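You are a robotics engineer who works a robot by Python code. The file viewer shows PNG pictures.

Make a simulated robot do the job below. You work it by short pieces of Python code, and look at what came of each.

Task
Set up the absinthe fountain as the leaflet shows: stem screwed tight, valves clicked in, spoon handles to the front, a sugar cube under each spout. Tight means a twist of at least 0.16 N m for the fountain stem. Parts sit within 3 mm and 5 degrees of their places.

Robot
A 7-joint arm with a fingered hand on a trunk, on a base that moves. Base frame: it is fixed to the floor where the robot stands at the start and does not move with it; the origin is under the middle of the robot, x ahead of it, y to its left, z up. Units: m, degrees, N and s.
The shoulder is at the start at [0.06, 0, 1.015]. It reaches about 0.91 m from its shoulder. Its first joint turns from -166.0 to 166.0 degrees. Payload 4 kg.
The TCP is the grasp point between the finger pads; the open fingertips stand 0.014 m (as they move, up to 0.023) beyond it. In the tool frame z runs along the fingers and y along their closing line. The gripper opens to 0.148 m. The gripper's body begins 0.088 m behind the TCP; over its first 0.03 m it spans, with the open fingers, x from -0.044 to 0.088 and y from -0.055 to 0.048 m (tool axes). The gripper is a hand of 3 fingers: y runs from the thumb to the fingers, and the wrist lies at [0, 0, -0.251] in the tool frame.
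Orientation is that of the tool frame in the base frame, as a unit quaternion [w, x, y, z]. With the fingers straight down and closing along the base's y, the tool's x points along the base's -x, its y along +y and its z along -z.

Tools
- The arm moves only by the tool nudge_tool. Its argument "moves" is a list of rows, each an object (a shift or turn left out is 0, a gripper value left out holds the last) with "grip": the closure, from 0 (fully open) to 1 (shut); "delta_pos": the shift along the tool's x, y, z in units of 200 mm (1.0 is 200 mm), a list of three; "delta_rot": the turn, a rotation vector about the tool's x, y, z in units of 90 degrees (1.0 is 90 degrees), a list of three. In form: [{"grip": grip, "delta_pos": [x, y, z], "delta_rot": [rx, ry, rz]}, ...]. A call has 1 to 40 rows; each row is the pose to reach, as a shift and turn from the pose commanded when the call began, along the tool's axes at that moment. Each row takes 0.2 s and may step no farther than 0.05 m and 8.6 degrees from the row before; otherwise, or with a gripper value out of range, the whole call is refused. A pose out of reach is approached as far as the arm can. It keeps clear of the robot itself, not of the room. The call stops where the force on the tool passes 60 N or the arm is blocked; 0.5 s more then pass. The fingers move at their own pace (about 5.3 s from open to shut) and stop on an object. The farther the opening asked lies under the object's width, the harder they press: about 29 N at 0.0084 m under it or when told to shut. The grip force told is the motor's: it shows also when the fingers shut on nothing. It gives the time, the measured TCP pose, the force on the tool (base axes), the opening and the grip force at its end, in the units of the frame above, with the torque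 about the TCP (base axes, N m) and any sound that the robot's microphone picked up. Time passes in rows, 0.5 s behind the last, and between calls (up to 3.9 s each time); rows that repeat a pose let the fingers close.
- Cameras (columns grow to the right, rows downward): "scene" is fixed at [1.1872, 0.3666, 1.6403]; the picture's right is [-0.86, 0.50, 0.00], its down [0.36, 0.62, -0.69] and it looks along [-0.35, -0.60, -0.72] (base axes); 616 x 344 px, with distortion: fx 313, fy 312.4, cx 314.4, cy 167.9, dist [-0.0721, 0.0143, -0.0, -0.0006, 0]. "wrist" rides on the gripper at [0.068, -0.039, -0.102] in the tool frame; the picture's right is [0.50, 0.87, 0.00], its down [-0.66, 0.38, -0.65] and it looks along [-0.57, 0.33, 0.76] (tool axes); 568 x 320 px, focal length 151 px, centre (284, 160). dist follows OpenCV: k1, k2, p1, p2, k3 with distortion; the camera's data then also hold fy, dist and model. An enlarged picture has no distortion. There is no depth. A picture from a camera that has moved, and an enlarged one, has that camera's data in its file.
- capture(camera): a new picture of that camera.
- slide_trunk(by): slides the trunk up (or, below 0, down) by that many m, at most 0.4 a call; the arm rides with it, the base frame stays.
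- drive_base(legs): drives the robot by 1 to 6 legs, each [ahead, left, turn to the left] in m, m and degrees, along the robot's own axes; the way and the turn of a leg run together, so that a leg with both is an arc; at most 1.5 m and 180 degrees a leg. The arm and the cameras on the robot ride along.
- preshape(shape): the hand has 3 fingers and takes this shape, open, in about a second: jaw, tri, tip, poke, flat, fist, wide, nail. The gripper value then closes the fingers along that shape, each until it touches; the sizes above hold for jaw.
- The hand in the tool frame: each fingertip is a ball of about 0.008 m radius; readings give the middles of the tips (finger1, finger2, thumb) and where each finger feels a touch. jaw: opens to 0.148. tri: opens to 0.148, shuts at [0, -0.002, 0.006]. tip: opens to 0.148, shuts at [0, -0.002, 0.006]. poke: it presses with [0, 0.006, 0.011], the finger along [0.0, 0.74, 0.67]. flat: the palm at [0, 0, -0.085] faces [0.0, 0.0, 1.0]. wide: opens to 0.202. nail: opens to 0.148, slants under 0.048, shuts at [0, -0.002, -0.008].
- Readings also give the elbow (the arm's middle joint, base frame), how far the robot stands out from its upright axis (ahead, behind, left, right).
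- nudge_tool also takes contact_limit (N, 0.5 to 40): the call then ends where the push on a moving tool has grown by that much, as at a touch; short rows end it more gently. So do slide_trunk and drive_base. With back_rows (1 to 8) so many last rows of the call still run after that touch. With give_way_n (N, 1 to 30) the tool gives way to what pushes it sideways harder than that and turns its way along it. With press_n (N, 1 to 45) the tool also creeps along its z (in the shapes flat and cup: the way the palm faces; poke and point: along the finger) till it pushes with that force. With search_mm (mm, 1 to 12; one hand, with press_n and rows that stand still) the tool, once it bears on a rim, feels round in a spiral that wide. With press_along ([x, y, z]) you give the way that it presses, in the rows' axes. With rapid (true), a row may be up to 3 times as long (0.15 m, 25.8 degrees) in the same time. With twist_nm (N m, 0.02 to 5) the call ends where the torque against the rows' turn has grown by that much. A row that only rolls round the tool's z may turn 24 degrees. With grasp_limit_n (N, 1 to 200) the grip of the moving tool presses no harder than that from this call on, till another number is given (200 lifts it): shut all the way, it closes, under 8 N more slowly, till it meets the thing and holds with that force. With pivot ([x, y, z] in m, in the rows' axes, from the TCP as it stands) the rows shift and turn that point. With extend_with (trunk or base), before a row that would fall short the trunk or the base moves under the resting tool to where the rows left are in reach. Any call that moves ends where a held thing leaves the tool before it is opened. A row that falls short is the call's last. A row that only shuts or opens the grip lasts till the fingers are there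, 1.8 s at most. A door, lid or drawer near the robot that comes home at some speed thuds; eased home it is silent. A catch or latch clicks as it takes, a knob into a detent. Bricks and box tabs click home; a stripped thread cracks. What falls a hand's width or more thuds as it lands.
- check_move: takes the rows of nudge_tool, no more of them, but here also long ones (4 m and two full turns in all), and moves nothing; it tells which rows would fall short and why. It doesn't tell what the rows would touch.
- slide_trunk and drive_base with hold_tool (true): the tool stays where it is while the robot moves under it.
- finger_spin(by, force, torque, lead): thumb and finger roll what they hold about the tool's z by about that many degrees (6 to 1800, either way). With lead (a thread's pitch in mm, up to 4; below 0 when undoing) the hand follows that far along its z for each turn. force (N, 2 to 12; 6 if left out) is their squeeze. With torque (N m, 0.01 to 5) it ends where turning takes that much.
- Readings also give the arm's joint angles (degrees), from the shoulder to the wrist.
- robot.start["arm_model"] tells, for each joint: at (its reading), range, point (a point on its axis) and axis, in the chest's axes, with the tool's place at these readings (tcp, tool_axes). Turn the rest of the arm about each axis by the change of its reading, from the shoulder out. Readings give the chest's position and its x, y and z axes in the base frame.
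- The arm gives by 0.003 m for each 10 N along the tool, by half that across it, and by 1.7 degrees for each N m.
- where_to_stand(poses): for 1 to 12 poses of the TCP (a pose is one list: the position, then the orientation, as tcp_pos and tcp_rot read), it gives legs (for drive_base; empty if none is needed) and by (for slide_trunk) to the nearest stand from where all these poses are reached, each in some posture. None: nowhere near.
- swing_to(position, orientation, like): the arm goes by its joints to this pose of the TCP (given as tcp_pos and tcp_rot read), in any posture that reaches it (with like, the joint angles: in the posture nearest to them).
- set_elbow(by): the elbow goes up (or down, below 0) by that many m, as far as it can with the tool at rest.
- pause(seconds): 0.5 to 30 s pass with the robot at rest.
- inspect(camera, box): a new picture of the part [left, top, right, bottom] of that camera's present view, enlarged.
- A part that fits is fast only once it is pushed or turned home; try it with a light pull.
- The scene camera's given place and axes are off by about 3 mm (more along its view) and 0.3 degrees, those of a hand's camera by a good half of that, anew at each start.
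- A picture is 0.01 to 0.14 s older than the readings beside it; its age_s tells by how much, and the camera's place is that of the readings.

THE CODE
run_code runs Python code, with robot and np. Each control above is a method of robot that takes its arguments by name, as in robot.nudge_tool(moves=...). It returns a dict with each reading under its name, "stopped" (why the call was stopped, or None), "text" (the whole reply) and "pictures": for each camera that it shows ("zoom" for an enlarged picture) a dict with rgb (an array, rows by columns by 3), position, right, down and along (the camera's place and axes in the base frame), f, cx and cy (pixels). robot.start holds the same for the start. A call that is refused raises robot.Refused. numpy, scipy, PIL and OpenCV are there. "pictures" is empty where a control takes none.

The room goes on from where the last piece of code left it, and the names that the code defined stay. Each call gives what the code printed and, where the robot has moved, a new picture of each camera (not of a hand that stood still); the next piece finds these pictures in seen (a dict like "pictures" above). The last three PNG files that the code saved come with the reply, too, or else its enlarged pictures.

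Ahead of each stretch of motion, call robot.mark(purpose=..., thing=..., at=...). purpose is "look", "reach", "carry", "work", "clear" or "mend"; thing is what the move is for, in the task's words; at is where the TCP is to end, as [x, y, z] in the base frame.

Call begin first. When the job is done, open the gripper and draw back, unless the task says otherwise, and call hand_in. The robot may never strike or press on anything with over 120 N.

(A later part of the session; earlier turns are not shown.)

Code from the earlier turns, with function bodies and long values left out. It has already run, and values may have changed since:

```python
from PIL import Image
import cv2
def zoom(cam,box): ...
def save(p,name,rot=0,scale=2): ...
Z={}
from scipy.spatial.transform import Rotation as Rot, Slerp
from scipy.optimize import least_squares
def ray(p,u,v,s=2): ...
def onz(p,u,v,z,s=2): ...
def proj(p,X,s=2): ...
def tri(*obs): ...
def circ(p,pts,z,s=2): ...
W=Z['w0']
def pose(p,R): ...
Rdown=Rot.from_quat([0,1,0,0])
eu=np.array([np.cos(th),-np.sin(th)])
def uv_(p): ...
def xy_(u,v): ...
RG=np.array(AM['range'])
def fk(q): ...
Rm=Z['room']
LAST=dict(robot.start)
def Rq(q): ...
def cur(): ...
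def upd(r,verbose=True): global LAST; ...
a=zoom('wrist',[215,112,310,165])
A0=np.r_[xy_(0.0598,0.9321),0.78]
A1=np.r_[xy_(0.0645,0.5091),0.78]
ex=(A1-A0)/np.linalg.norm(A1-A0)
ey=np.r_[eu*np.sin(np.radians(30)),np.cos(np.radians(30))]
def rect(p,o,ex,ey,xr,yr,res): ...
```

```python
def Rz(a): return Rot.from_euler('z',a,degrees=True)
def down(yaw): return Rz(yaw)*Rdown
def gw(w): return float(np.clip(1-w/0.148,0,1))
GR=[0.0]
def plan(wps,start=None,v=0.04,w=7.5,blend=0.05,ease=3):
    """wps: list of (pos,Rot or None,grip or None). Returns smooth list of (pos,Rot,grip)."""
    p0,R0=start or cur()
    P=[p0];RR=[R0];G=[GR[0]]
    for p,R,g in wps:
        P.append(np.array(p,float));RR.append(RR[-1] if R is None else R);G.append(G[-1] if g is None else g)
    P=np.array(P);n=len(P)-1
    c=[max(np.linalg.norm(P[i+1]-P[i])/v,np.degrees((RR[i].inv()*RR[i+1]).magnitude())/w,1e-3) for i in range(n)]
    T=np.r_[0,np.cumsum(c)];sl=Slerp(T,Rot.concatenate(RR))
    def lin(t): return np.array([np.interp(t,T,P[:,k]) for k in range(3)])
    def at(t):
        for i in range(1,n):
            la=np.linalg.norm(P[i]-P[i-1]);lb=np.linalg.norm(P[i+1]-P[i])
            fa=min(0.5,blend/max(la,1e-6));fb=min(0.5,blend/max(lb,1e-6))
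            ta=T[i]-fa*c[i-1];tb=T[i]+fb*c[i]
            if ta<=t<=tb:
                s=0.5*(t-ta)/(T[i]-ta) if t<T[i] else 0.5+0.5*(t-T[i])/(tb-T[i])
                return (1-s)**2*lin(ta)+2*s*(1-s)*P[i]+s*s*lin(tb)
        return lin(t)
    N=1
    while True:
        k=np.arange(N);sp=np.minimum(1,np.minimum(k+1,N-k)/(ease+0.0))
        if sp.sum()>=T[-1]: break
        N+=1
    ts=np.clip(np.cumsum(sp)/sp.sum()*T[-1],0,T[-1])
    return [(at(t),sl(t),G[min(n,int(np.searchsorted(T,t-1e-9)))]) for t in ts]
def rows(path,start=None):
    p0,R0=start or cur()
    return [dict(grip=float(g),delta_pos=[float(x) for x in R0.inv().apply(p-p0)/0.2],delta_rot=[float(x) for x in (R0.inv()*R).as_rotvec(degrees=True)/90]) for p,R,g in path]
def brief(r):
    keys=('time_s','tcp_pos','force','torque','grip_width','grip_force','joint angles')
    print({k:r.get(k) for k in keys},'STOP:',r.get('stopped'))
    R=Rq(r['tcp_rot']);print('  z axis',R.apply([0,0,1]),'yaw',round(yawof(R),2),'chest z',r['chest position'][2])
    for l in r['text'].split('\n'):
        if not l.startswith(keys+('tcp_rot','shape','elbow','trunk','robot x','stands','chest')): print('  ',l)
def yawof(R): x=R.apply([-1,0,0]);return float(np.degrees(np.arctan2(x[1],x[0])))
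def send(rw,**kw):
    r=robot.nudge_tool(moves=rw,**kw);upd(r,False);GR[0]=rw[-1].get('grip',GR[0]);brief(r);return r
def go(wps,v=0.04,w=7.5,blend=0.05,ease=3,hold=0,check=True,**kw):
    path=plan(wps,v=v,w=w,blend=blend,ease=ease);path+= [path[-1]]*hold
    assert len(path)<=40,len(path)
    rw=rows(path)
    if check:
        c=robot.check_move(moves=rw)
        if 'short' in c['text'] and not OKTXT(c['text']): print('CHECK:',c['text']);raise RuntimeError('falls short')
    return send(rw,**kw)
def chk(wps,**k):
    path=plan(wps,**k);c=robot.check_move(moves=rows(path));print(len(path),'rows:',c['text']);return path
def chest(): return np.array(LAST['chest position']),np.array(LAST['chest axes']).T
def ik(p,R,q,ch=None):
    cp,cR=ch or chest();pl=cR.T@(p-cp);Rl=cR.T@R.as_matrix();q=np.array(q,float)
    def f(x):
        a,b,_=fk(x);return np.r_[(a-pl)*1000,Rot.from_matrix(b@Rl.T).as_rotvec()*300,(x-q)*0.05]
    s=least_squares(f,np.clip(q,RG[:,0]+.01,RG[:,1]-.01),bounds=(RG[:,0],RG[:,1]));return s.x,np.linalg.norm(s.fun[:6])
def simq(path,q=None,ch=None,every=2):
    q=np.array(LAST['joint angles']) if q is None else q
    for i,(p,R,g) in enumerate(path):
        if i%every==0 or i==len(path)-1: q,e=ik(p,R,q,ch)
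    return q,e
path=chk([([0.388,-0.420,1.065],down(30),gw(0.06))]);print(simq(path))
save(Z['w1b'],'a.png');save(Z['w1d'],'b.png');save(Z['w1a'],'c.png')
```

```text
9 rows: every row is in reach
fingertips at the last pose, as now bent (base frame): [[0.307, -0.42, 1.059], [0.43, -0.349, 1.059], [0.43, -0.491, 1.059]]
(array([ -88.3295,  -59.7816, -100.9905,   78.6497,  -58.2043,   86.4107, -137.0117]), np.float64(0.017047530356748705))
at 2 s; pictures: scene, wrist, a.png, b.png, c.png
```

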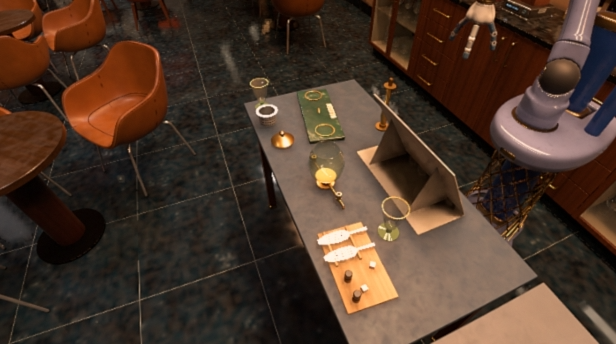

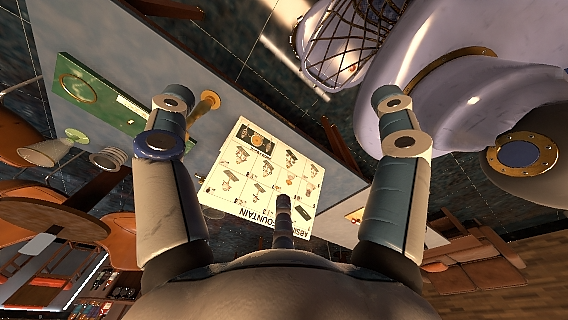

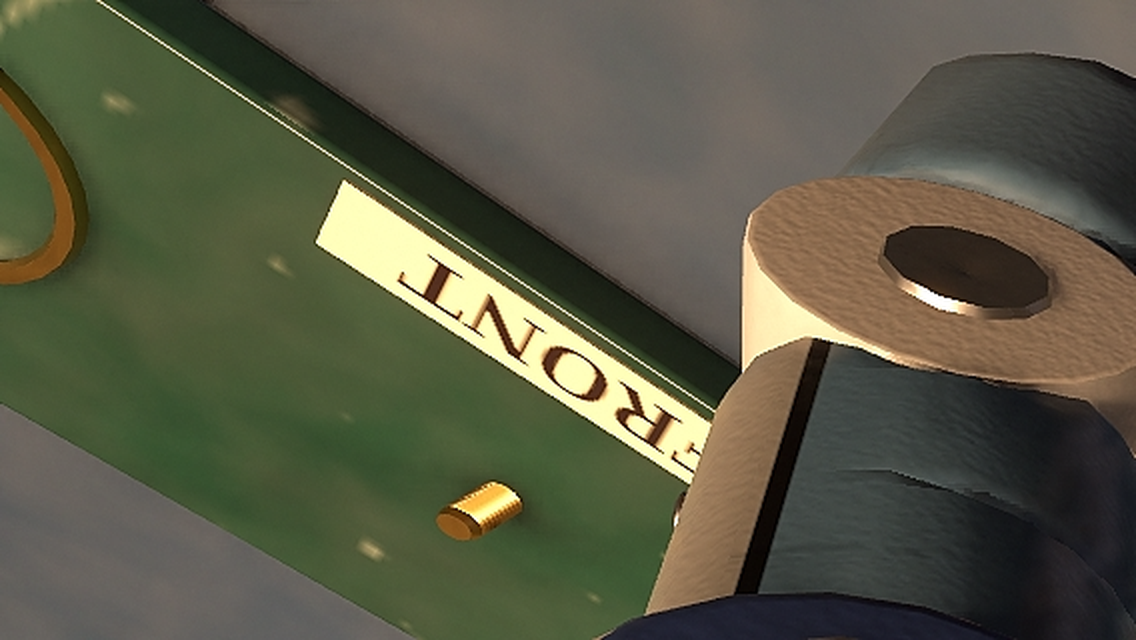

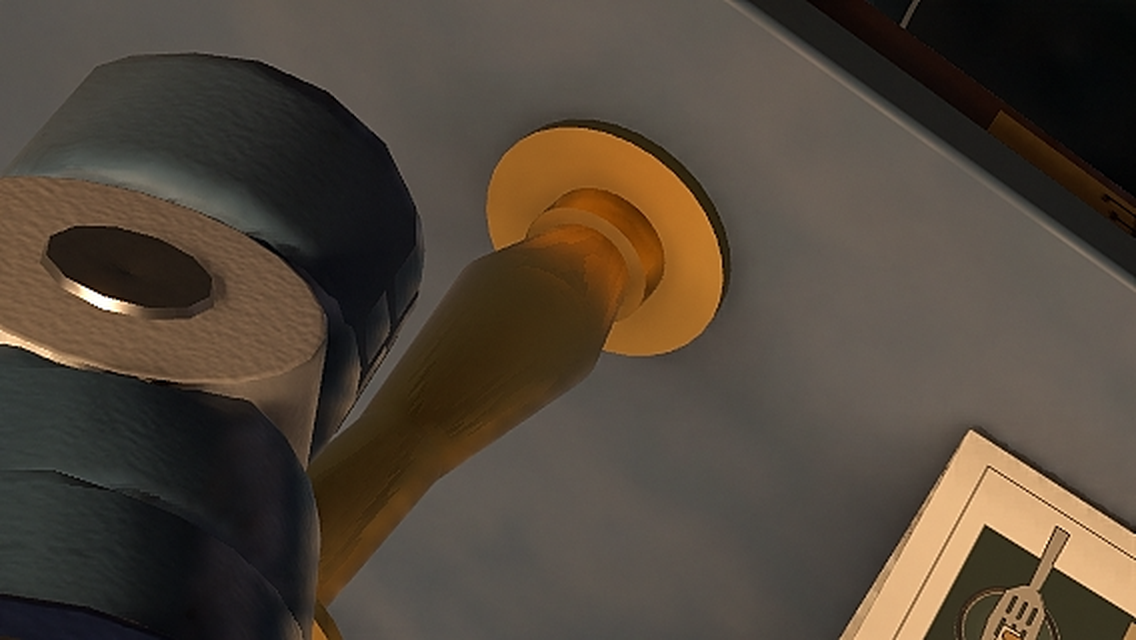

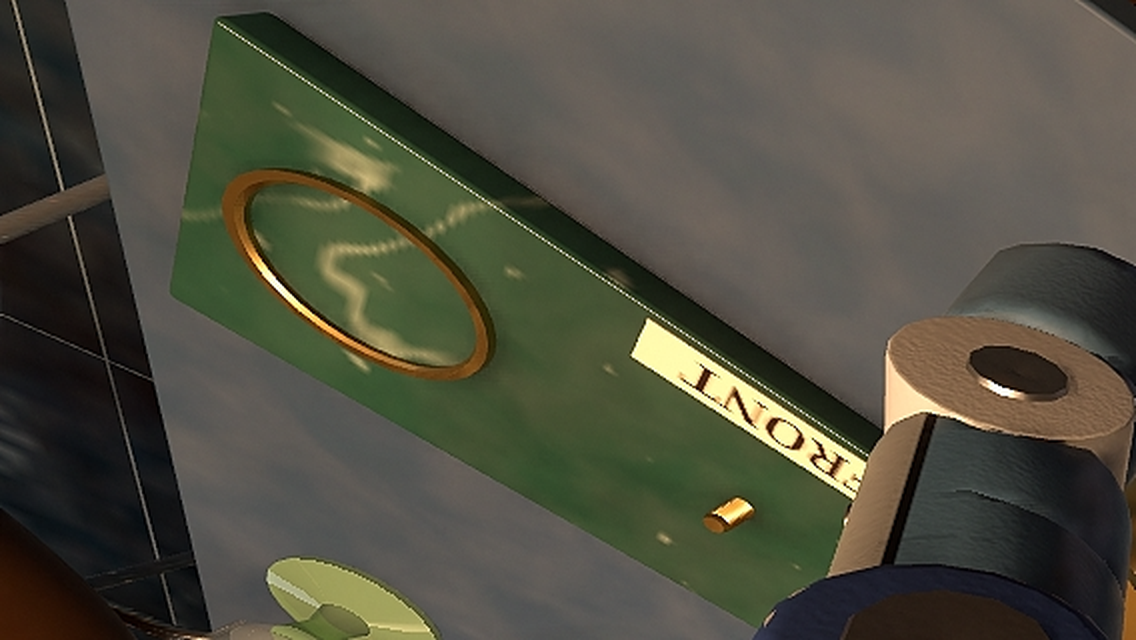

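```python
def OKTXT(t): return t.startswith('every row is in reach')
r=go([([0.388,-0.420,1.055],down(30),gw(0.05))])
```

```text
{'time_s': 4.5, 'tcp_pos': [0.3886, -0.4186, 1.0545], 'force': [0.6, 0.4, -0.2], 'torque': [-0.03, 0.0, 0.01], 'grip_width': 0.0452, 'grip_force': 0.1, 'joint angles': [-89.3, -58.0, -105.2, 79.1, -55.5, 83.5, -138.2]} STOP: None
  z axis [-0.0044  0.0009 -1.    ] yaw 30.13 chest z 1.1532
   fingertips: [[0.0209, 0.012, 0.0042], [-0.0215, 0.0122, 0.0042], [0.0003, -0.0303, 0.0054]]
   joints allow a turn about the tool's z of: [330.0, -40.0]
at 4 s; pictures: scene, wrist
```

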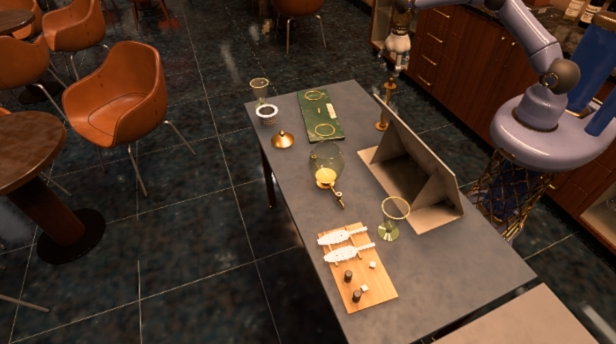

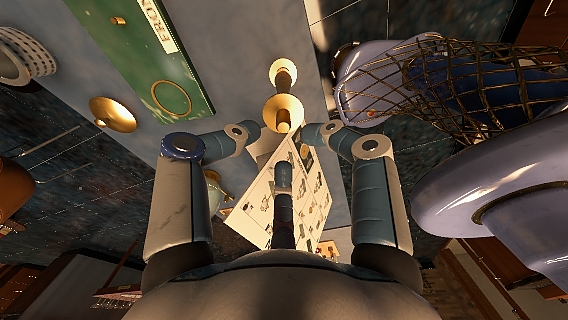

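```python
r=robot.capture(camera='wrist');print(r['text'])
Z['w2s']=zoom('wrist',[215,52,355,138]);save(Z['w2s'],'a.png')
Z['s2h']=zoom('scene',[340,30,450,100]);save(Z['s2h'],'b.png')
Z['w2l']=zoom('wrist',[90,0,200,62]);save(Z['w2l'],'c.png')
Z['w2r']=zoom('wrist',[320,10,568,180]);Z['w2ring']=zoom('wrist',[80,65,220,140]);Z['w2tip']=zoom('wrist',[225,110,345,180])
S2=dict(LAST)
```

```text
taken
at 4 s; pictures: a.png, b.png, c.png
```

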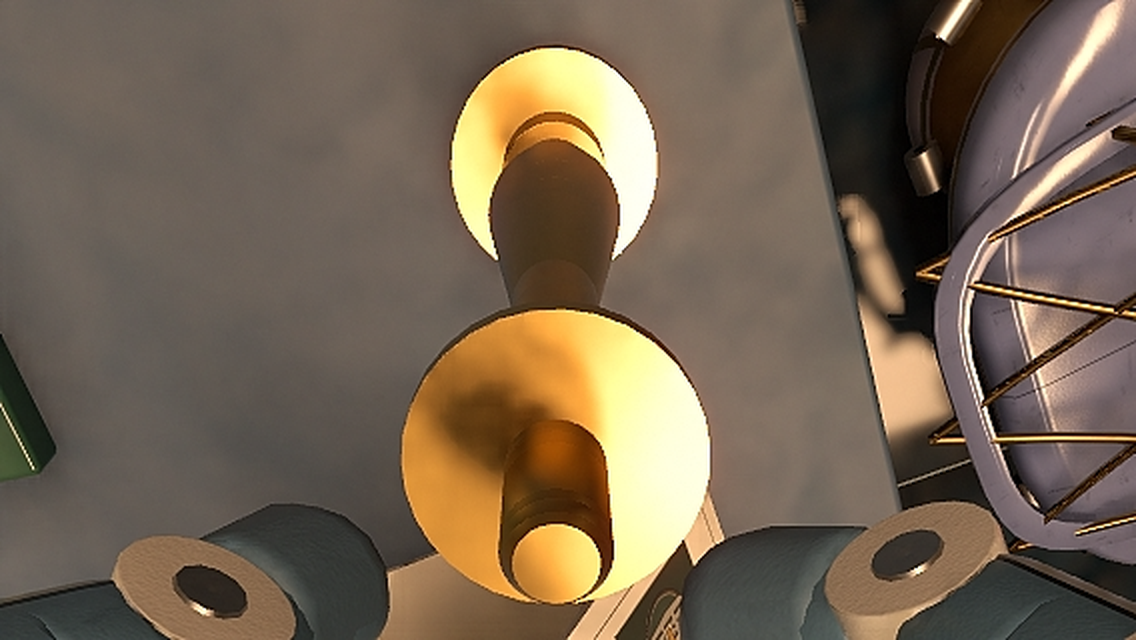

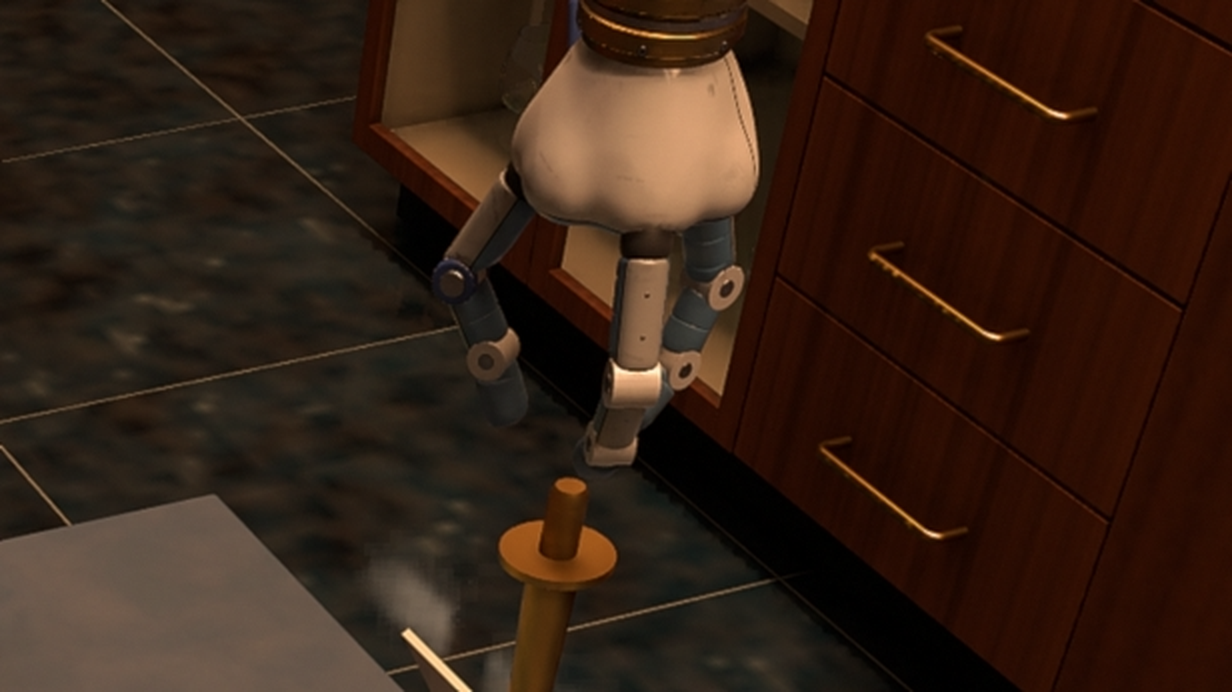

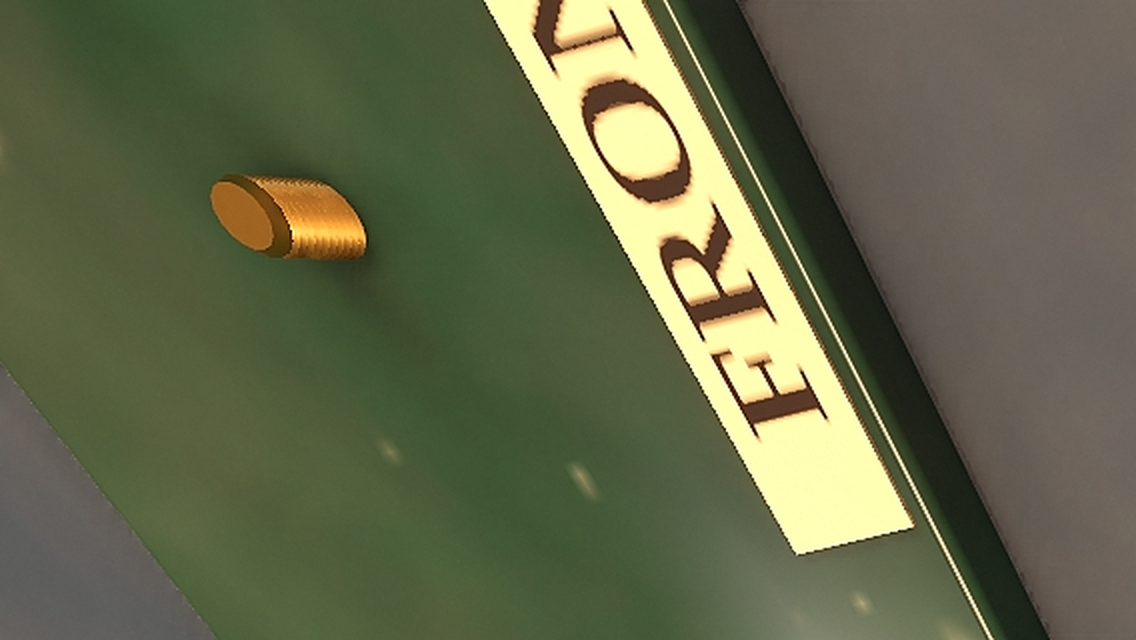

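```python
def camR(p): return np.array([p['right'],p['down'],p['along']]).T
for p,tp,tq in [(Z['w0a'],[0.1902,-0.2671,1.036],[0,0,1,0]),(Z['w1b'],[0.189,-0.2677,1.1745],[0,0,1,0]),(Z['w2s'],S2['tcp_pos'],S2['tcp_rot'])]:
    R=Rq(tq);print(p['position'],R.inv().apply(p['position']-tp),(R.inv().as_matrix()@camR(p)).T.ravel())
print('stem top',tri((Z['w2s'],556,562),(Z['w0b'],772,527)),tri((Z['w2s'],556,562),(Z['stem'],623,84)))
print('stud',tri((Z['w2l'],241,215),(Z['w0a'],397,461),(Z['w1b'],455,527)))
print('c3',tri((Z['w2l'],796,555),(Z['w0a'],811,461)))
print('c4',tri((Z['w2l'],913,528),(Z['w0a'],845,405)))
print('c1',tri((Z['w1b'],344,180),(Z['w0a'],187,51)))
for z in (0.985,0.987,0.989): print(z,circ(Z['w2s'],[(402,455),(710,455),(556,309),(470,578),(650,571)],z))
for z in (0.783,0.785): print(z,circ(Z['w2s'],[(451,162),(657,162),(555,47),(480,243),(630,243)],z))
save(Z['w2r'],'a.png');save(Z['w2tip'],'b.png')
```

```text
[ 0.1201 -0.3057  1.1387] [ 0.0701 -0.0386 -0.1027] [ 0.4998  0.8662 -0.0009 -0.656   0.3778 -0.6534 -0.5656  0.3272  0.757 ]
[ 0.1206 -0.3048  1.2752] [ 0.0684 -0.0371 -0.1007] [ 0.4996  0.8663 -0.0016 -0.6553  0.3767 -0.6548 -0.5666  0.3281  0.7558]
[ 0.3489 -0.4862  1.1571] [ 0.0686 -0.0382 -0.1025] [ 0.5003  0.8658  0.0009 -0.6543  0.3789 -0.6545 -0.5671  0.3268  0.7561]
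stem top (array([ 0.3861, -0.4216,  1.0193]), [0.8, 0.8]) (array([ 0.3875, -0.4193,  1.016 ]), [0.0, 0.0])
stud (array([ 0.5904, -0.6377,  0.8113]), [0.5, 0.9, 0.6])
c3 (array([ 0.5629, -0.5686,  0.7975]), [1.0, 1.0])
c4 (array([ 0.5401, -0.5603,  0.7973]), [1.1, 1.1])
c1 (array([ 0.4983, -0.6608,  0.8012]), [0.8, 0.8])
0.985 (array([ 0.3877, -0.4191,  0.0246]), np.float64(0.00011221182746979502))
0.987 (array([ 0.3872, -0.4199,  0.0243]), np.float64(0.00011090779707171802))
0.989 (array([ 0.3868, -0.4207,  0.024 ]), np.float64(0.0001096037666597563))
0.783 (array([ 0.3872, -0.4208,  0.0304]), np.float64(0.00012966275371695257))
0.785 (array([ 0.3869, -0.4212,  0.0302]), np.float64(0.0001289695554091419))
at 4 s; pictures: a.png, b.png
```

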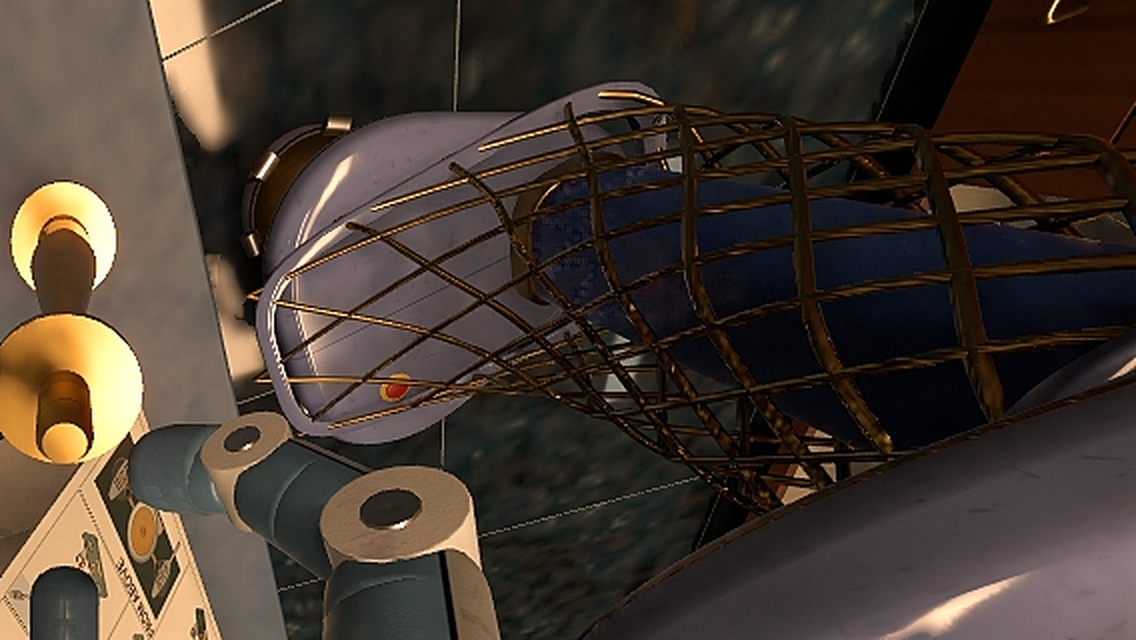

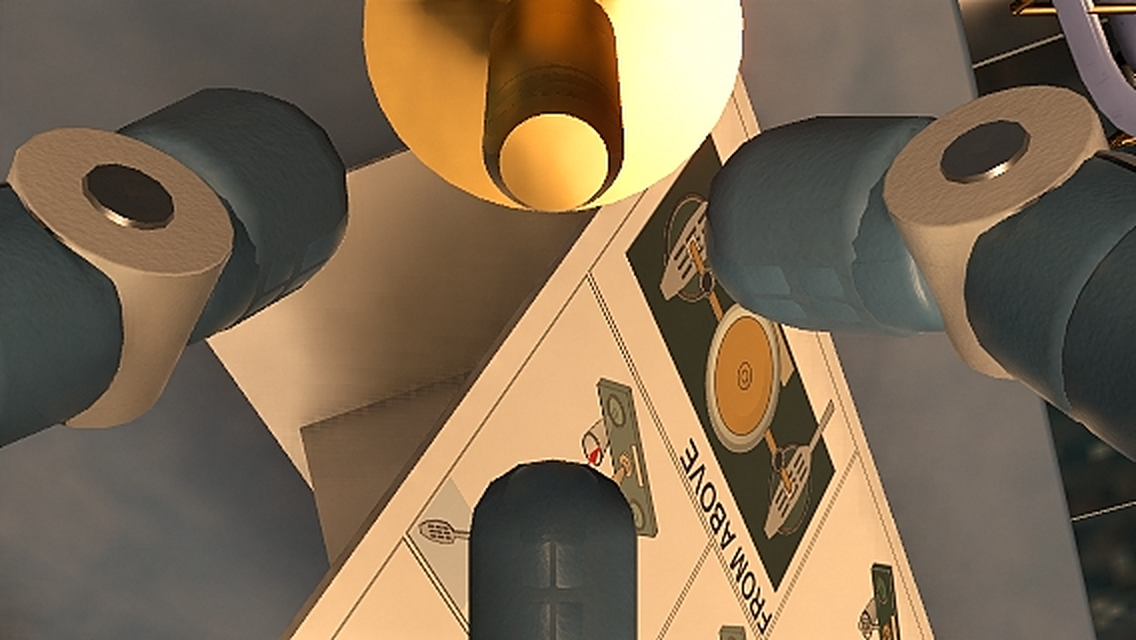

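```python
for uv in [(560,395),(640,432),(700,480),(750,515),(590,635),(620,600)]:
    o,d=ray(Z['w2r'],*uv); t=-(o[:2]-[-0.05,0])@d[:2]/(d[:2]@d[:2]); print(uv,o+d*(0.05-o[1])/d[1],o+d*(0.0-o[1])/d[1])
STEM0=np.array([0.3873,-0.4203])
tgt=np.r_[STEM0,1.005]+down(30).apply([0,0.001,0])
r=go([(tgt,down(30),gw(0.045))],v=0.02)
def grip(w,n=2,**kw): return send([dict(grip=gw(w))]*n,**kw)
r=grip(0.0,grasp_limit_n=20)
a=zoom('wrist',[215,52,355,170]);save(a,'a.png');Z['w3']=a
```

```text
(560, 395) [-0.0118  0.05    0.5239] [0.0219 0.     0.5829]
(640, 432) [-0.0244  0.05    0.6267] [0.0104 0.     0.6762]
(700, 480) [-0.0163  0.05    0.7115] [0.0178 0.     0.7531]
(750, 515) [-0.0142  0.05    0.7648] [0.0197 0.     0.8014]
(590, 635) [0.142  0.05   0.8305] [0.1613 0.     0.861 ]
(620, 600) [0.1055 0.05   0.8067] [0.1282 0.     0.8394]
{'time_s': 6.0, 'tcp_pos': [0.3859, -0.4207, 1.0059], 'force': [0.6, 0.8, 0.1], 'torque': [0.03, 0.03, 0.02], 'grip_width': 0.0464, 'grip_force': 0.0, 'joint angles': [-88.8, -61.4, -107.6, 82.9, -58.8, 78.2, -136.2]} STOP: None
  z axis [ 0.  0. -1.] yaw 30.02 chest z 1.1532
   fingertips: [[0.0255, 0.014, 0.006], [-0.0263, 0.0154, 0.0064], [0.0003, -0.0307, 0.0055]]
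   joints allow a turn about the tool's z of: [320.0, -40.0]
{'time_s': 8.9, 'tcp_pos': [0.3877, -0.4214, 1.0044], 'force': [1.3, 0.6, 0.0], 'torque': [-0.02, -0.04, 0.01], 'grip_width': 0.0134, 'grip_force': 17.1, 'joint angles': [-88.8, -61.5, -107.7, 82.9, -58.8, 78.2, -136.2]} STOP: None
  z axis [ 0.  0. -1.] yaw 30.13 chest z 1.1531
   mean force: [-0.04, 0.1, 0.09]
   fingertips: [[0.0115, 0.0067, 0.0045], [-0.0097, 0.0062, 0.0049], [0.001, -0.0141, 0.0048]]
   touch: [[0.0069, 0.0033, 0.005], [-0.006, 0.0028, 0.0055], [0.0014, -0.0091, 0.0049]]
   joints allow a turn about the tool's z of: [320.0, -40.0]
at 9 s; pictures: scene, wrist, a.png
```

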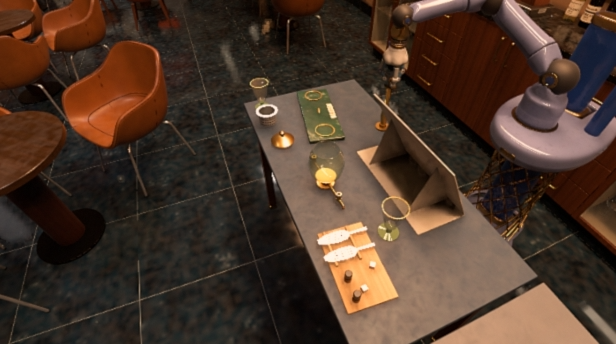

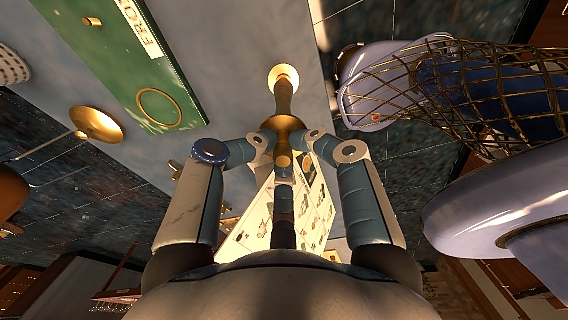

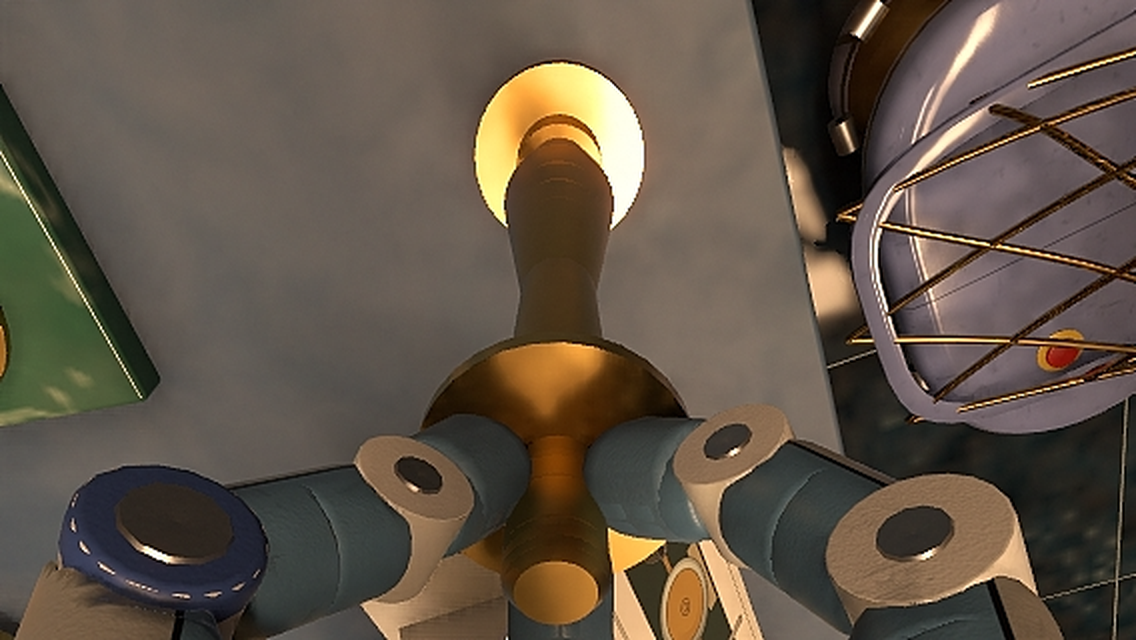

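```python
Z['w3l']=zoom('wrist',[70,0,180,62])
robot.mark(purpose='carry',thing='fountain stem',at=[0.587,-0.633,1.04])
p,R=cur()
r=go([(np.r_[STEM0,1.075],down(30),None)],v=0.02,hold=2)
def drive_to(u,v,head=0.0,**kw):
    x,y,h=LAST['robot x, y, heading'];d=xy_(u,v)-[x,y];dh=head-h
    # arc: body-frame constant twist
    a=np.radians(h);t=np.radians(dh)
    db=np.array([[np.cos(a),np.sin(a)],[-np.sin(a),np.cos(a)]])@d
    if abs(t)>1e-3:
        M=np.array([[np.sin(t),-(1-np.cos(t))],[1-np.cos(t),np.sin(t)]])/t;db=np.linalg.solve(M,db)
    if abs(dh)<1: dh=0
    r=robot.drive_base(legs=[[float(db[0]),float(db[1]),float(dh)]],**kw);upd(r,False);brief(r);print('  base',r['robot x, y, heading'],uv_(r['robot x, y, heading']),r['stands out']);return r
if r['force'][2]<-0.5 or r['grip_width']>0.01:
    r=drive_to(-0.17,0.53)
```

```text
{'time_s': 10.7, 'tcp_pos': [0.3864, -0.4206, 1.0772], 'force': [0.0, -0.5, -5.8], 'torque': [-0.01, -0.05, 0.0], 'grip_width': 0.0134, 'grip_force': 20.6, 'joint angles': [-88.6, -56.7, -103.4, 77.8, -54.5, 85.7, -138.5]} STOP: None
  z axis [ 0.0019  0.0005 -1.    ] yaw 29.43 chest z 1.1532
   mean force: [-0.43, 0.83, -6.1]
   fingertips: [[0.0115, 0.0067, 0.0045], [-0.0097, 0.0062, 0.0049], [0.001, -0.0141, 0.0048]]
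   touch: [[0.0077, 0.0025, 0.0041], [-0.0063, 0.0035, 0.0044], [0.001, -0.0097, 0.0045]]
   joints allow a turn about the tool's z of: [330.0, -40.0]
{'time_s': 13.0, 'tcp_pos': [0.5523, -0.6852, 1.0762], 'force': [0.8, 0.2, -6.0], 'torque': [0.01, 0.01, 0.02], 'grip_width': 0.0134, 'grip_force': 19.8, 'joint angles': [-88.7, -56.7, -103.4, 77.8, -54.5, 85.8, -138.5]} STOP: None
  z axis [-0.0024  0.0014 -1.    ] yaw 29.43 chest z 1.1535
   fingertips: [[0.0109, 0.0058, 0.005], [-0.0097, 0.0062, 0.0049], [0.001, -0.0141, 0.0048]]
   touch: [[0.0078, 0.0034, 0.0051], [-0.0063, 0.0037, 0.0061], [0.0019, -0.009, 0.0051]]
  base [0.1695, -0.2647, -0.3] [-0.1638  0.5336] [0.435, 0.32, 0.311, 0.516]
at 13 s; pictures: scene, wrist, 063_zoom.png
```

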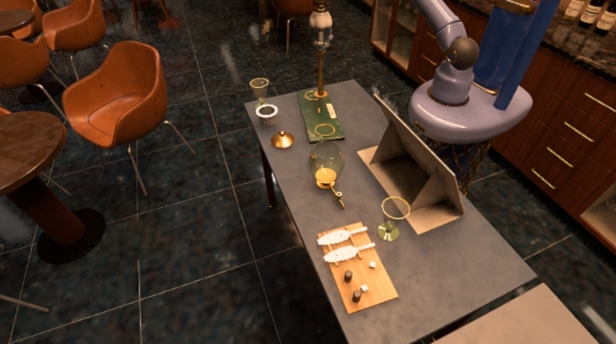

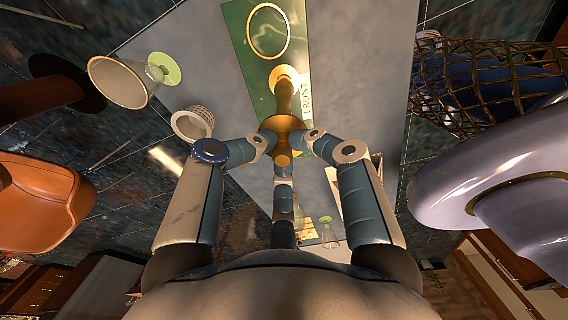

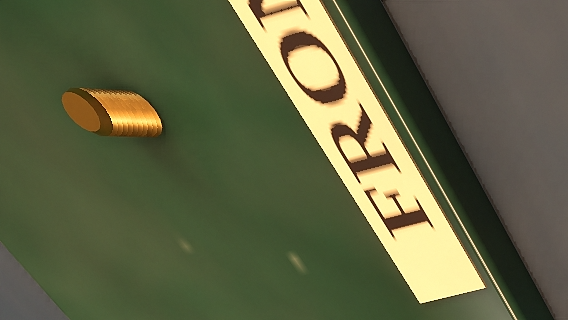

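```python
S4=dict(LAST)
Z['w4']=zoom('wrist',[215,55,355,135]);save(Z['w4'],'a.png')
Z['w4r']=zoom('wrist',[210,0,330,68])
Z['w4g']=zoom('wrist',[70,45,230,150]);save(Z['w4g'],'c.png',scale=2)
Z['s4']=zoom('scene',[262,45,382,122]);save(Z['s4'],'b.png')
```

```text
at 13 s; pictures: a.png, c.png, b.png
```

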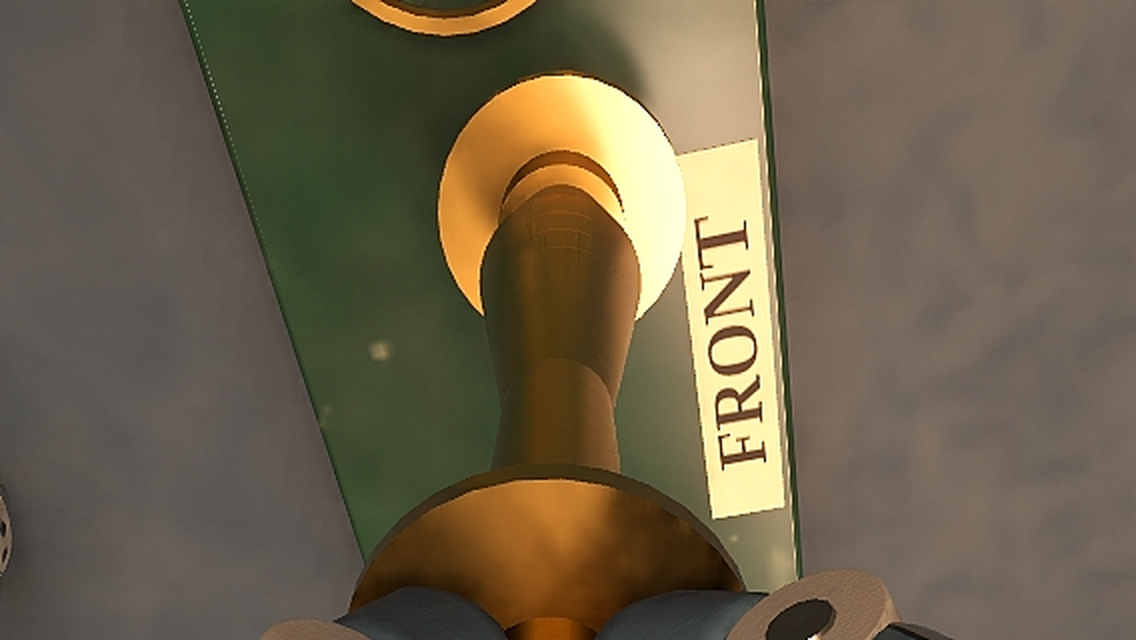

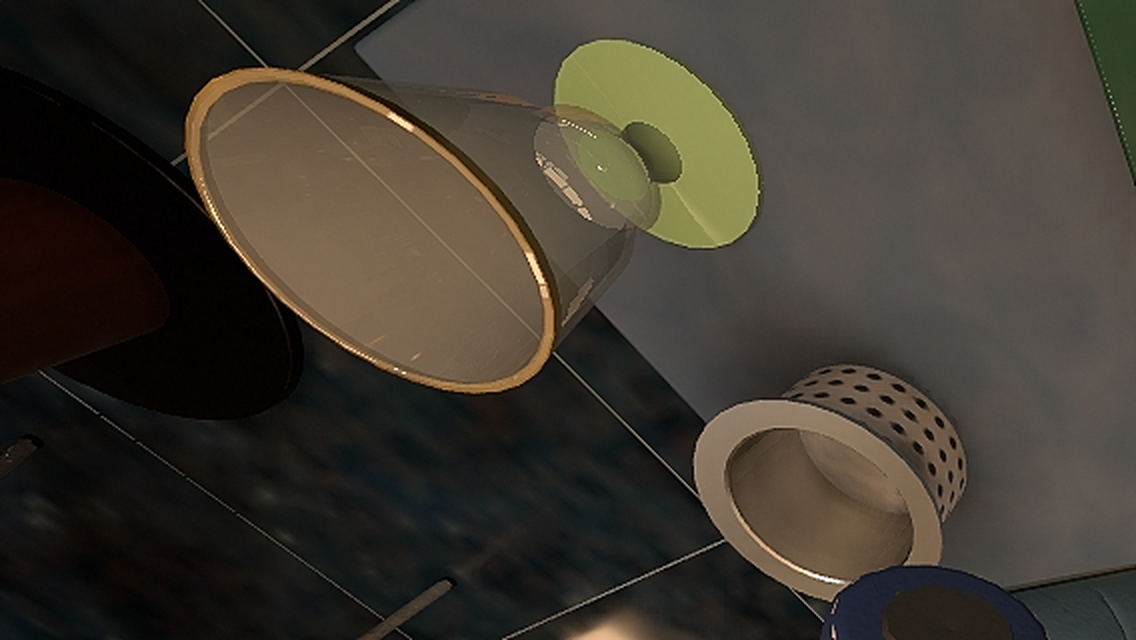

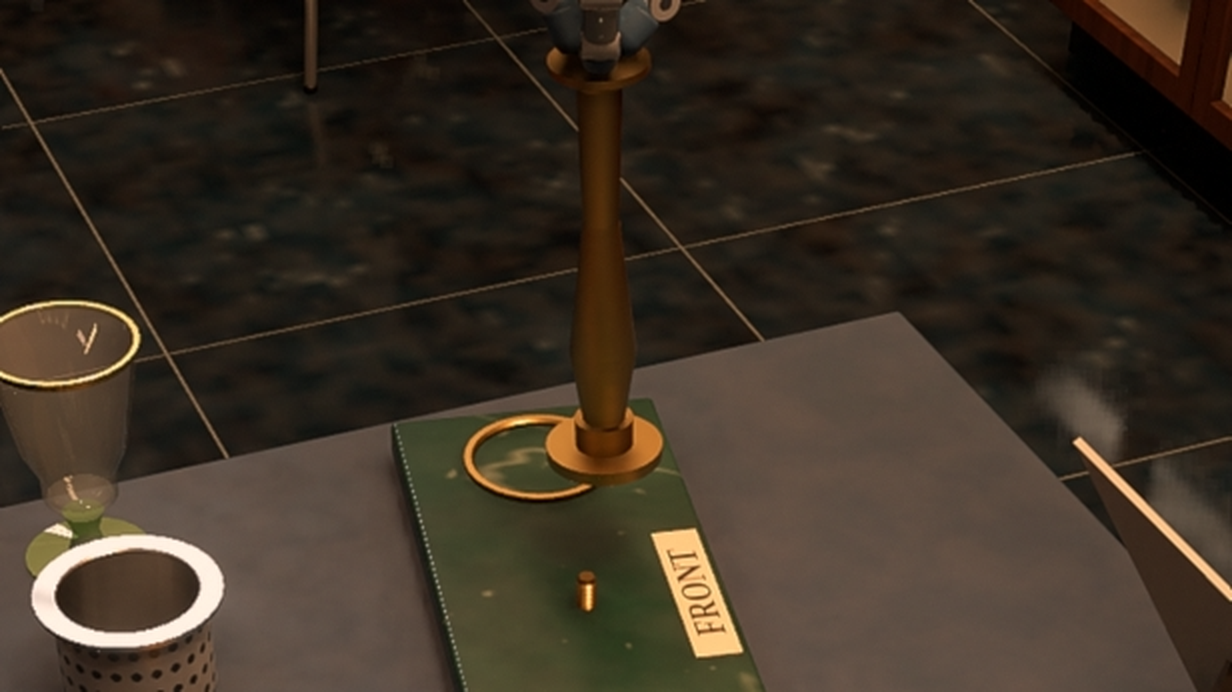

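```python
PO=[] # (name,piclabel,u,v)
CO=[] # (name,piclabel,[(u,v)...])
def P_(n,k,u,v): PO.append((n,k,u,v))
def C_(n,k,pts): CO.append((n,k,pts))
for n,k,u,v in [('stud','base',582,288),('stud','w0a',397,461),('stud','w1b',455,527),('stud','w2l',241,215),('stud','w3l',162,225),
 ('c1','base',729,223),('c1','w0a',187,51),('c1','w1b',344,180),('c1','w4',756,138),
 ('c2','base',669,230),('c2','w0a',166,125),('c2','w1b',315,242),
 ('c3','base',729,397),('c3','w0a',811,461),('c3','w2l',796,555),('c3','w3l',841,607),('c3','w4',713,519),
 ('c4','base',793,389),('c4','w0a',845,405),('c4','w2l',913,528),('c4','w3l',971,577),('c4','w4',784,508),
 ('stemtop0','stem',623,84),('stemtop0','w0b',772,527),('stemtop0','w2s',556,562),('stemtop0','w3',556,593)]: P_(n,k,u,v)
INIT={}
def CI(n,x): INIT[n]=np.array(x,float)
CI('foot0',[.387,-.42,.784,.03]);C_('foot0','w2s',[(451,162),(657,162),(555,47),(480,243),(630,243)]);C_('foot0','w1d',[(487,200),(570,126),(723,270),(650,356)]);C_('foot0','stem',[(447,603),(520,650)]);C_('foot0','w3',[(475,152),(644,152),(560,62)])
CI('disc0',[.387,-.42,.987,.0245]);C_('disc0','w2s',[(402,455),(710,455),(556,309),(470,578),(650,571)]);C_('disc0','stem',[(542,155),(679,164),(610,196),(590,123)])
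CI('foot4',[.552,-.685,.855,.03]);C_('foot4','w4',[(439,210),(687,210),(563,74),(470,302),(655,302)]);C_('foot4','s4',[(545,446),(663,443),(604,477)])
CI('g1rim',[.783,-.818,.91,.041]);C_('g1rim','gl1',[(416,128),(630,114),(530,65),(515,177)]);C_('g1rim','w4g',[(185,135),(255,68),(556,315),(480,393),(300,316),(450,150)])
CI('g1foot',[.783,-.818,.781,.034]);C_('g1foot','w4g',[(555,92),(612,39),(760,185),(705,248)]);C_('g1foot','gl1',[(479,402),(600,351)])
CI('bask',[.804,-.707,.838,.0475]);C_('bask','gl1',[(487,455),(740,435),(615,371),(612,520)]);C_('bask','w4g',[(694,465),(770,399),(942,540),(760,567)]);C_('bask','w0b',[(3,370),(420,549),(490,510)])
def iswrist(p): return np.linalg.norm(p['position']-[1.1872,0.3666,1.6403])>0.01
def skey(p): return tuple(np.round(p['position'],4))
CAL=dict(s=np.zeros(6),w=np.zeros(6),st={})
def corr(p,cal=None):
    cal=cal or CAL;R=camR(p);u,_,vt=np.linalg.svd(R);R=u@vt
    d=(cal['w']+cal['st'].get(skey(p),0)) if iswrist(p) else cal['s']
    R2=R@Rot.from_rotvec(d[3:]).as_matrix();q=dict(p);q.update(position=p['position']+R@d[:3],right=R2[:,0],down=R2[:,1],along=R2[:,2]);return q
EXTRA=[]
X={}
def BA(show=None):
    sts=sorted({skey(Z[o[1]]) for o in PO+CO if iswrist(Z[o[1]])})
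    pn=sorted({o[0] for o in PO});cn=sorted({o[0] for o in CO})
    x0=[CAL['s'],CAL['w']]+[CAL['st'].get(s,np.zeros(6)) for s in sts]
    for n in pn:
        ob=[(Z[k],u,v) for m,k,u,v in PO if m==n]
        x0.append(X[n] if n in X else INIT[n] if n in INIT else tri(*ob)[0])
    for n in cn: x0.append(X.get(n,INIT[n]))
    idx=np.cumsum([0]+[len(a) for a in x0]);xx=np.concatenate(x0)
    def un(x):
        a=[x[idx[i]:idx[i+1]] for i in range(len(x0))]
        return dict(s=a[0],w=a[1],st=dict(zip(sts,a[2:2+len(sts)]))),dict(zip(pn+cn,a[2+len(sts):]))
    def f(x,rep=False):
        cal,Y=un(x);res=[cal['s']/np.r_[.003,.003,.005,[.005]*3],cal['w']/np.r_[.0015,.0015,.002,[.003]*3]]
        res+=[d/np.r_[[.0007]*3,[.0014]*3] for d in cal['st'].values()]
        cams={k:corr(Z[k],cal) for k in {o[1] for o in PO+CO}}
        for n,k,u,v in PO:
            e=(proj(cams[k],Y[n])-[u,v])/1.2;res.append(e)
            if rep and np.abs(e).max()>2.5: print('big',n,k,e)
        for n,k,pts in CO:
            c=cams[k];Pp=np.array([onz(c,u,v,Y[n][2]) for u,v in pts]);d=Pp[:,:2]-Y[n][:2];d/=np.linalg.norm(d,axis=1)[:,None]
            Q=np.c_[Y[n][:2]+d*Y[n][3],Pp[:,2]];a=proj(c,Q);t=proj(c,Q+1e-4*np.c_[-d[:,1],d[:,0],0*d[:,0]])-a;t/=np.linalg.norm(t,axis=1)[:,None]
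            dd=a-np.array(pts);e=(dd[:,0]*t[:,1]-dd[:,1]*t[:,0])/1.2;res.append(e)
            if rep and np.abs(e).max()>2.5: print('big',n,k,e)
        for g in EXTRA: res.append(np.atleast_1d(g(Y)))
        res.append((x-xx)/1.0)
        return np.concatenate(res)
    s=least_squares(f,xx,x_scale=1e-3,loss='soft_l1',f_scale=2.5,max_nfev=25);f(s.x,True)
    cal,Y=un(s.x);CAL.update(cal);X.update(Y)
    _,SD=un(np.sqrt(np.diag(np.linalg.inv(s.jac.T@s.jac))))
    print('scene',cal['s']*1000,'wrist',cal['w']*1000)
    for n in (show or Y): print(n,Y[n],'sd mm',np.round(SD[n]*1000,1))
EXTRA+= [lambda Y:(Y['foot0'][:2]-Y['disc0'][:2])/1e-4,lambda Y:(Y['stemtop0'][:2]-Y['disc0'][:2])/2e-4,lambda Y:(Y['foot0'][3]-Y['foot4'][3])/2e-5,lambda Y:(Y['g1rim'][:2]-Y['g1foot'][:2])/1e-4,
  lambda Y:np.array([Y[c][2]-Y['c1'][2] for c in ('c2','c3','c4')])/1e-4]
BA()
```

```text
big stud w0a [-3.1707  0.0781]
big foot4 s4 [-3.9438  5.2934  0.9527]
scene [ 1.4315 -0.283  -8.5093  0.2433 -3.0946 -2.2371] wrist [-0.1043 -0.4365  0.4535 -1.231   1.2484 -1.7714]
c1 [ 0.5029 -0.6627  0.7987] sd mm [1.4 1.6 1.9]
c2 [ 0.5258 -0.6711  0.7987] sd mm [1.4 1.7 1.9]
c3 [ 0.5626 -0.5666  0.7987] sd mm [1.3 1.5 1.9]
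c4 [ 0.5399 -0.5584  0.7988] sd mm [1.3 1.5 1.9]
stemtop0 [ 0.3873 -0.4213  1.0187] sd mm [1.3 1.3 1.7]
stud [ 0.5884 -0.6346  0.8147] sd mm [1.4 1.6 1.9]
bask [ 0.8081 -0.707   0.8406  0.0473] sd mm [1.6 1.7 2.  0.2]
disc0 [ 0.3873 -0.4211  0.9886  0.024 ] sd mm [1.3 1.4 1.7 0.1]
foot0 [ 0.3873 -0.4211  0.785   0.0302] sd mm [1.3 1.4 1.9 0.1]
foot4 [ 0.5518 -0.6839  0.8554  0.0302] sd mm [1.4 1.6 1.9 0.1]
g1foot [ 0.7841 -0.8299  0.7797  0.0343] sd mm [1.7 1.9 2.1 0.2]
g1rim [ 0.784  -0.8298  0.9076  0.0409] sd mm [1.7 1.9 1.9 0.2]
at 13 s; pictures: none, as the robot has not moved
```

```python
def ring(c,n=90): t=np.linspace(0,2*np.pi,n);return np.c_[c[0]+c[3]*np.cos(t),c[1]+c[3]*np.sin(t),np.full(n,c[2])]
def ov(k,things,crop=None,s=2,mag=1):
    p=Z[k] if isinstance(k,str) else k;c=corr(p);S=s*mag
    im=np.array(Image.fromarray(p['rgb']).resize((int(p['rgb'].shape[1]*S),int(p['rgb'].shape[0]*S)),Image.LANCZOS))
    for t in things:
        t=np.asarray(X[t] if isinstance(t,str) else t,float)
        if t.shape==(4,): t=ring(t,37)
        for u,v in proj(c,t.reshape(-1,3),S): 
            if abs(u)<1e4 and abs(v)<1e4: cv2.circle(im,(int((u-.5)*16),int((v-.5)*16)),22,(0,255,255),-1,cv2.LINE_AA,4)
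    if crop is not None: im=im[int(crop[1]*mag):int(crop[3]*mag),int(crop[0]*mag):int(crop[2]*mag)]
    return im
def show(ims,name='a.png'):
    h=max(i.shape[0] for i in ims);Image.fromarray(np.hstack([np.pad(i,((0,h-i.shape[0]),(0,0),(0,0))) for i in ims])).save(name)
show([ov('s4',['foot4','stud','c1','c2','c3','c4'],[500,380,780,680],mag=2),ov('w4',['foot4','c1','c3','c4','stud'],[400,30,820,600])])
print(Z['w4']['position'],Z['w4r']['position'],seen['wrist']['position'])
```

```text
[ 0.5126 -0.7527  1.1785] [ 0.5126 -0.7527  1.1785] [ 0.5126 -0.7527  1.1785]
at 13 s; pictures: a.png
```

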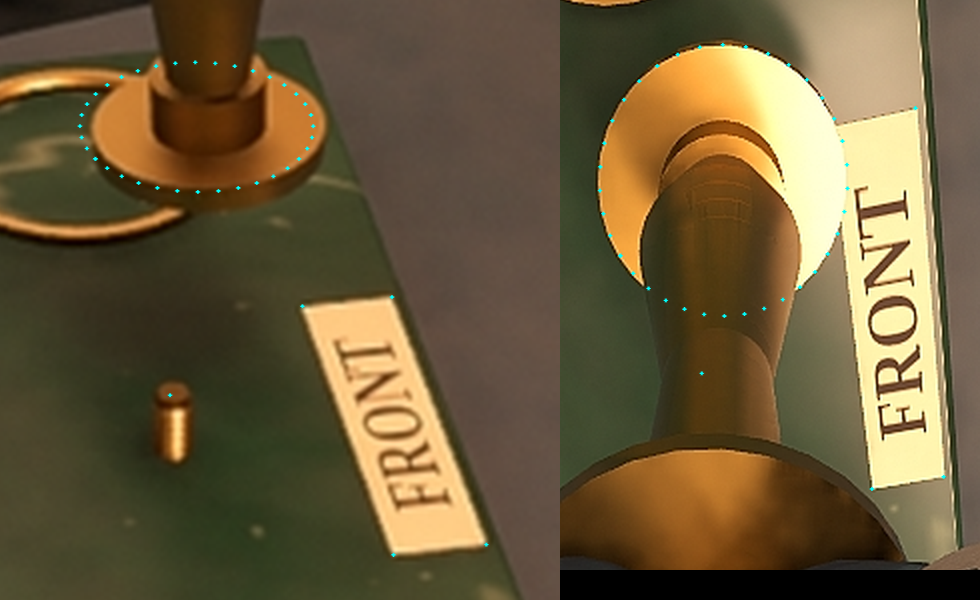

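```python
Z['w4b']=zoom('wrist',[215,55,355,135]);Z['s4b']=zoom('scene',[262,45,382,122])
print(Z['w4b']['position'],Z['w4b']['age_s'],Z['s4b']['age_s'])
show([ov('s4b',['foot4','stud','c1','c2','c3','c4'],[500,380,780,680],mag=2),ov('w4b',['foot4','c1','c3','c4','stud'],[400,30,820,600])])
r=robot.capture(camera='scene');print(r.keys())
```

```text
[ 0.5126 -0.7527  1.1785] 0.029 0.114
dict_keys(['stopped', 'text', 'taken', 'pictures'])
at 13 s; pictures: a.png
```

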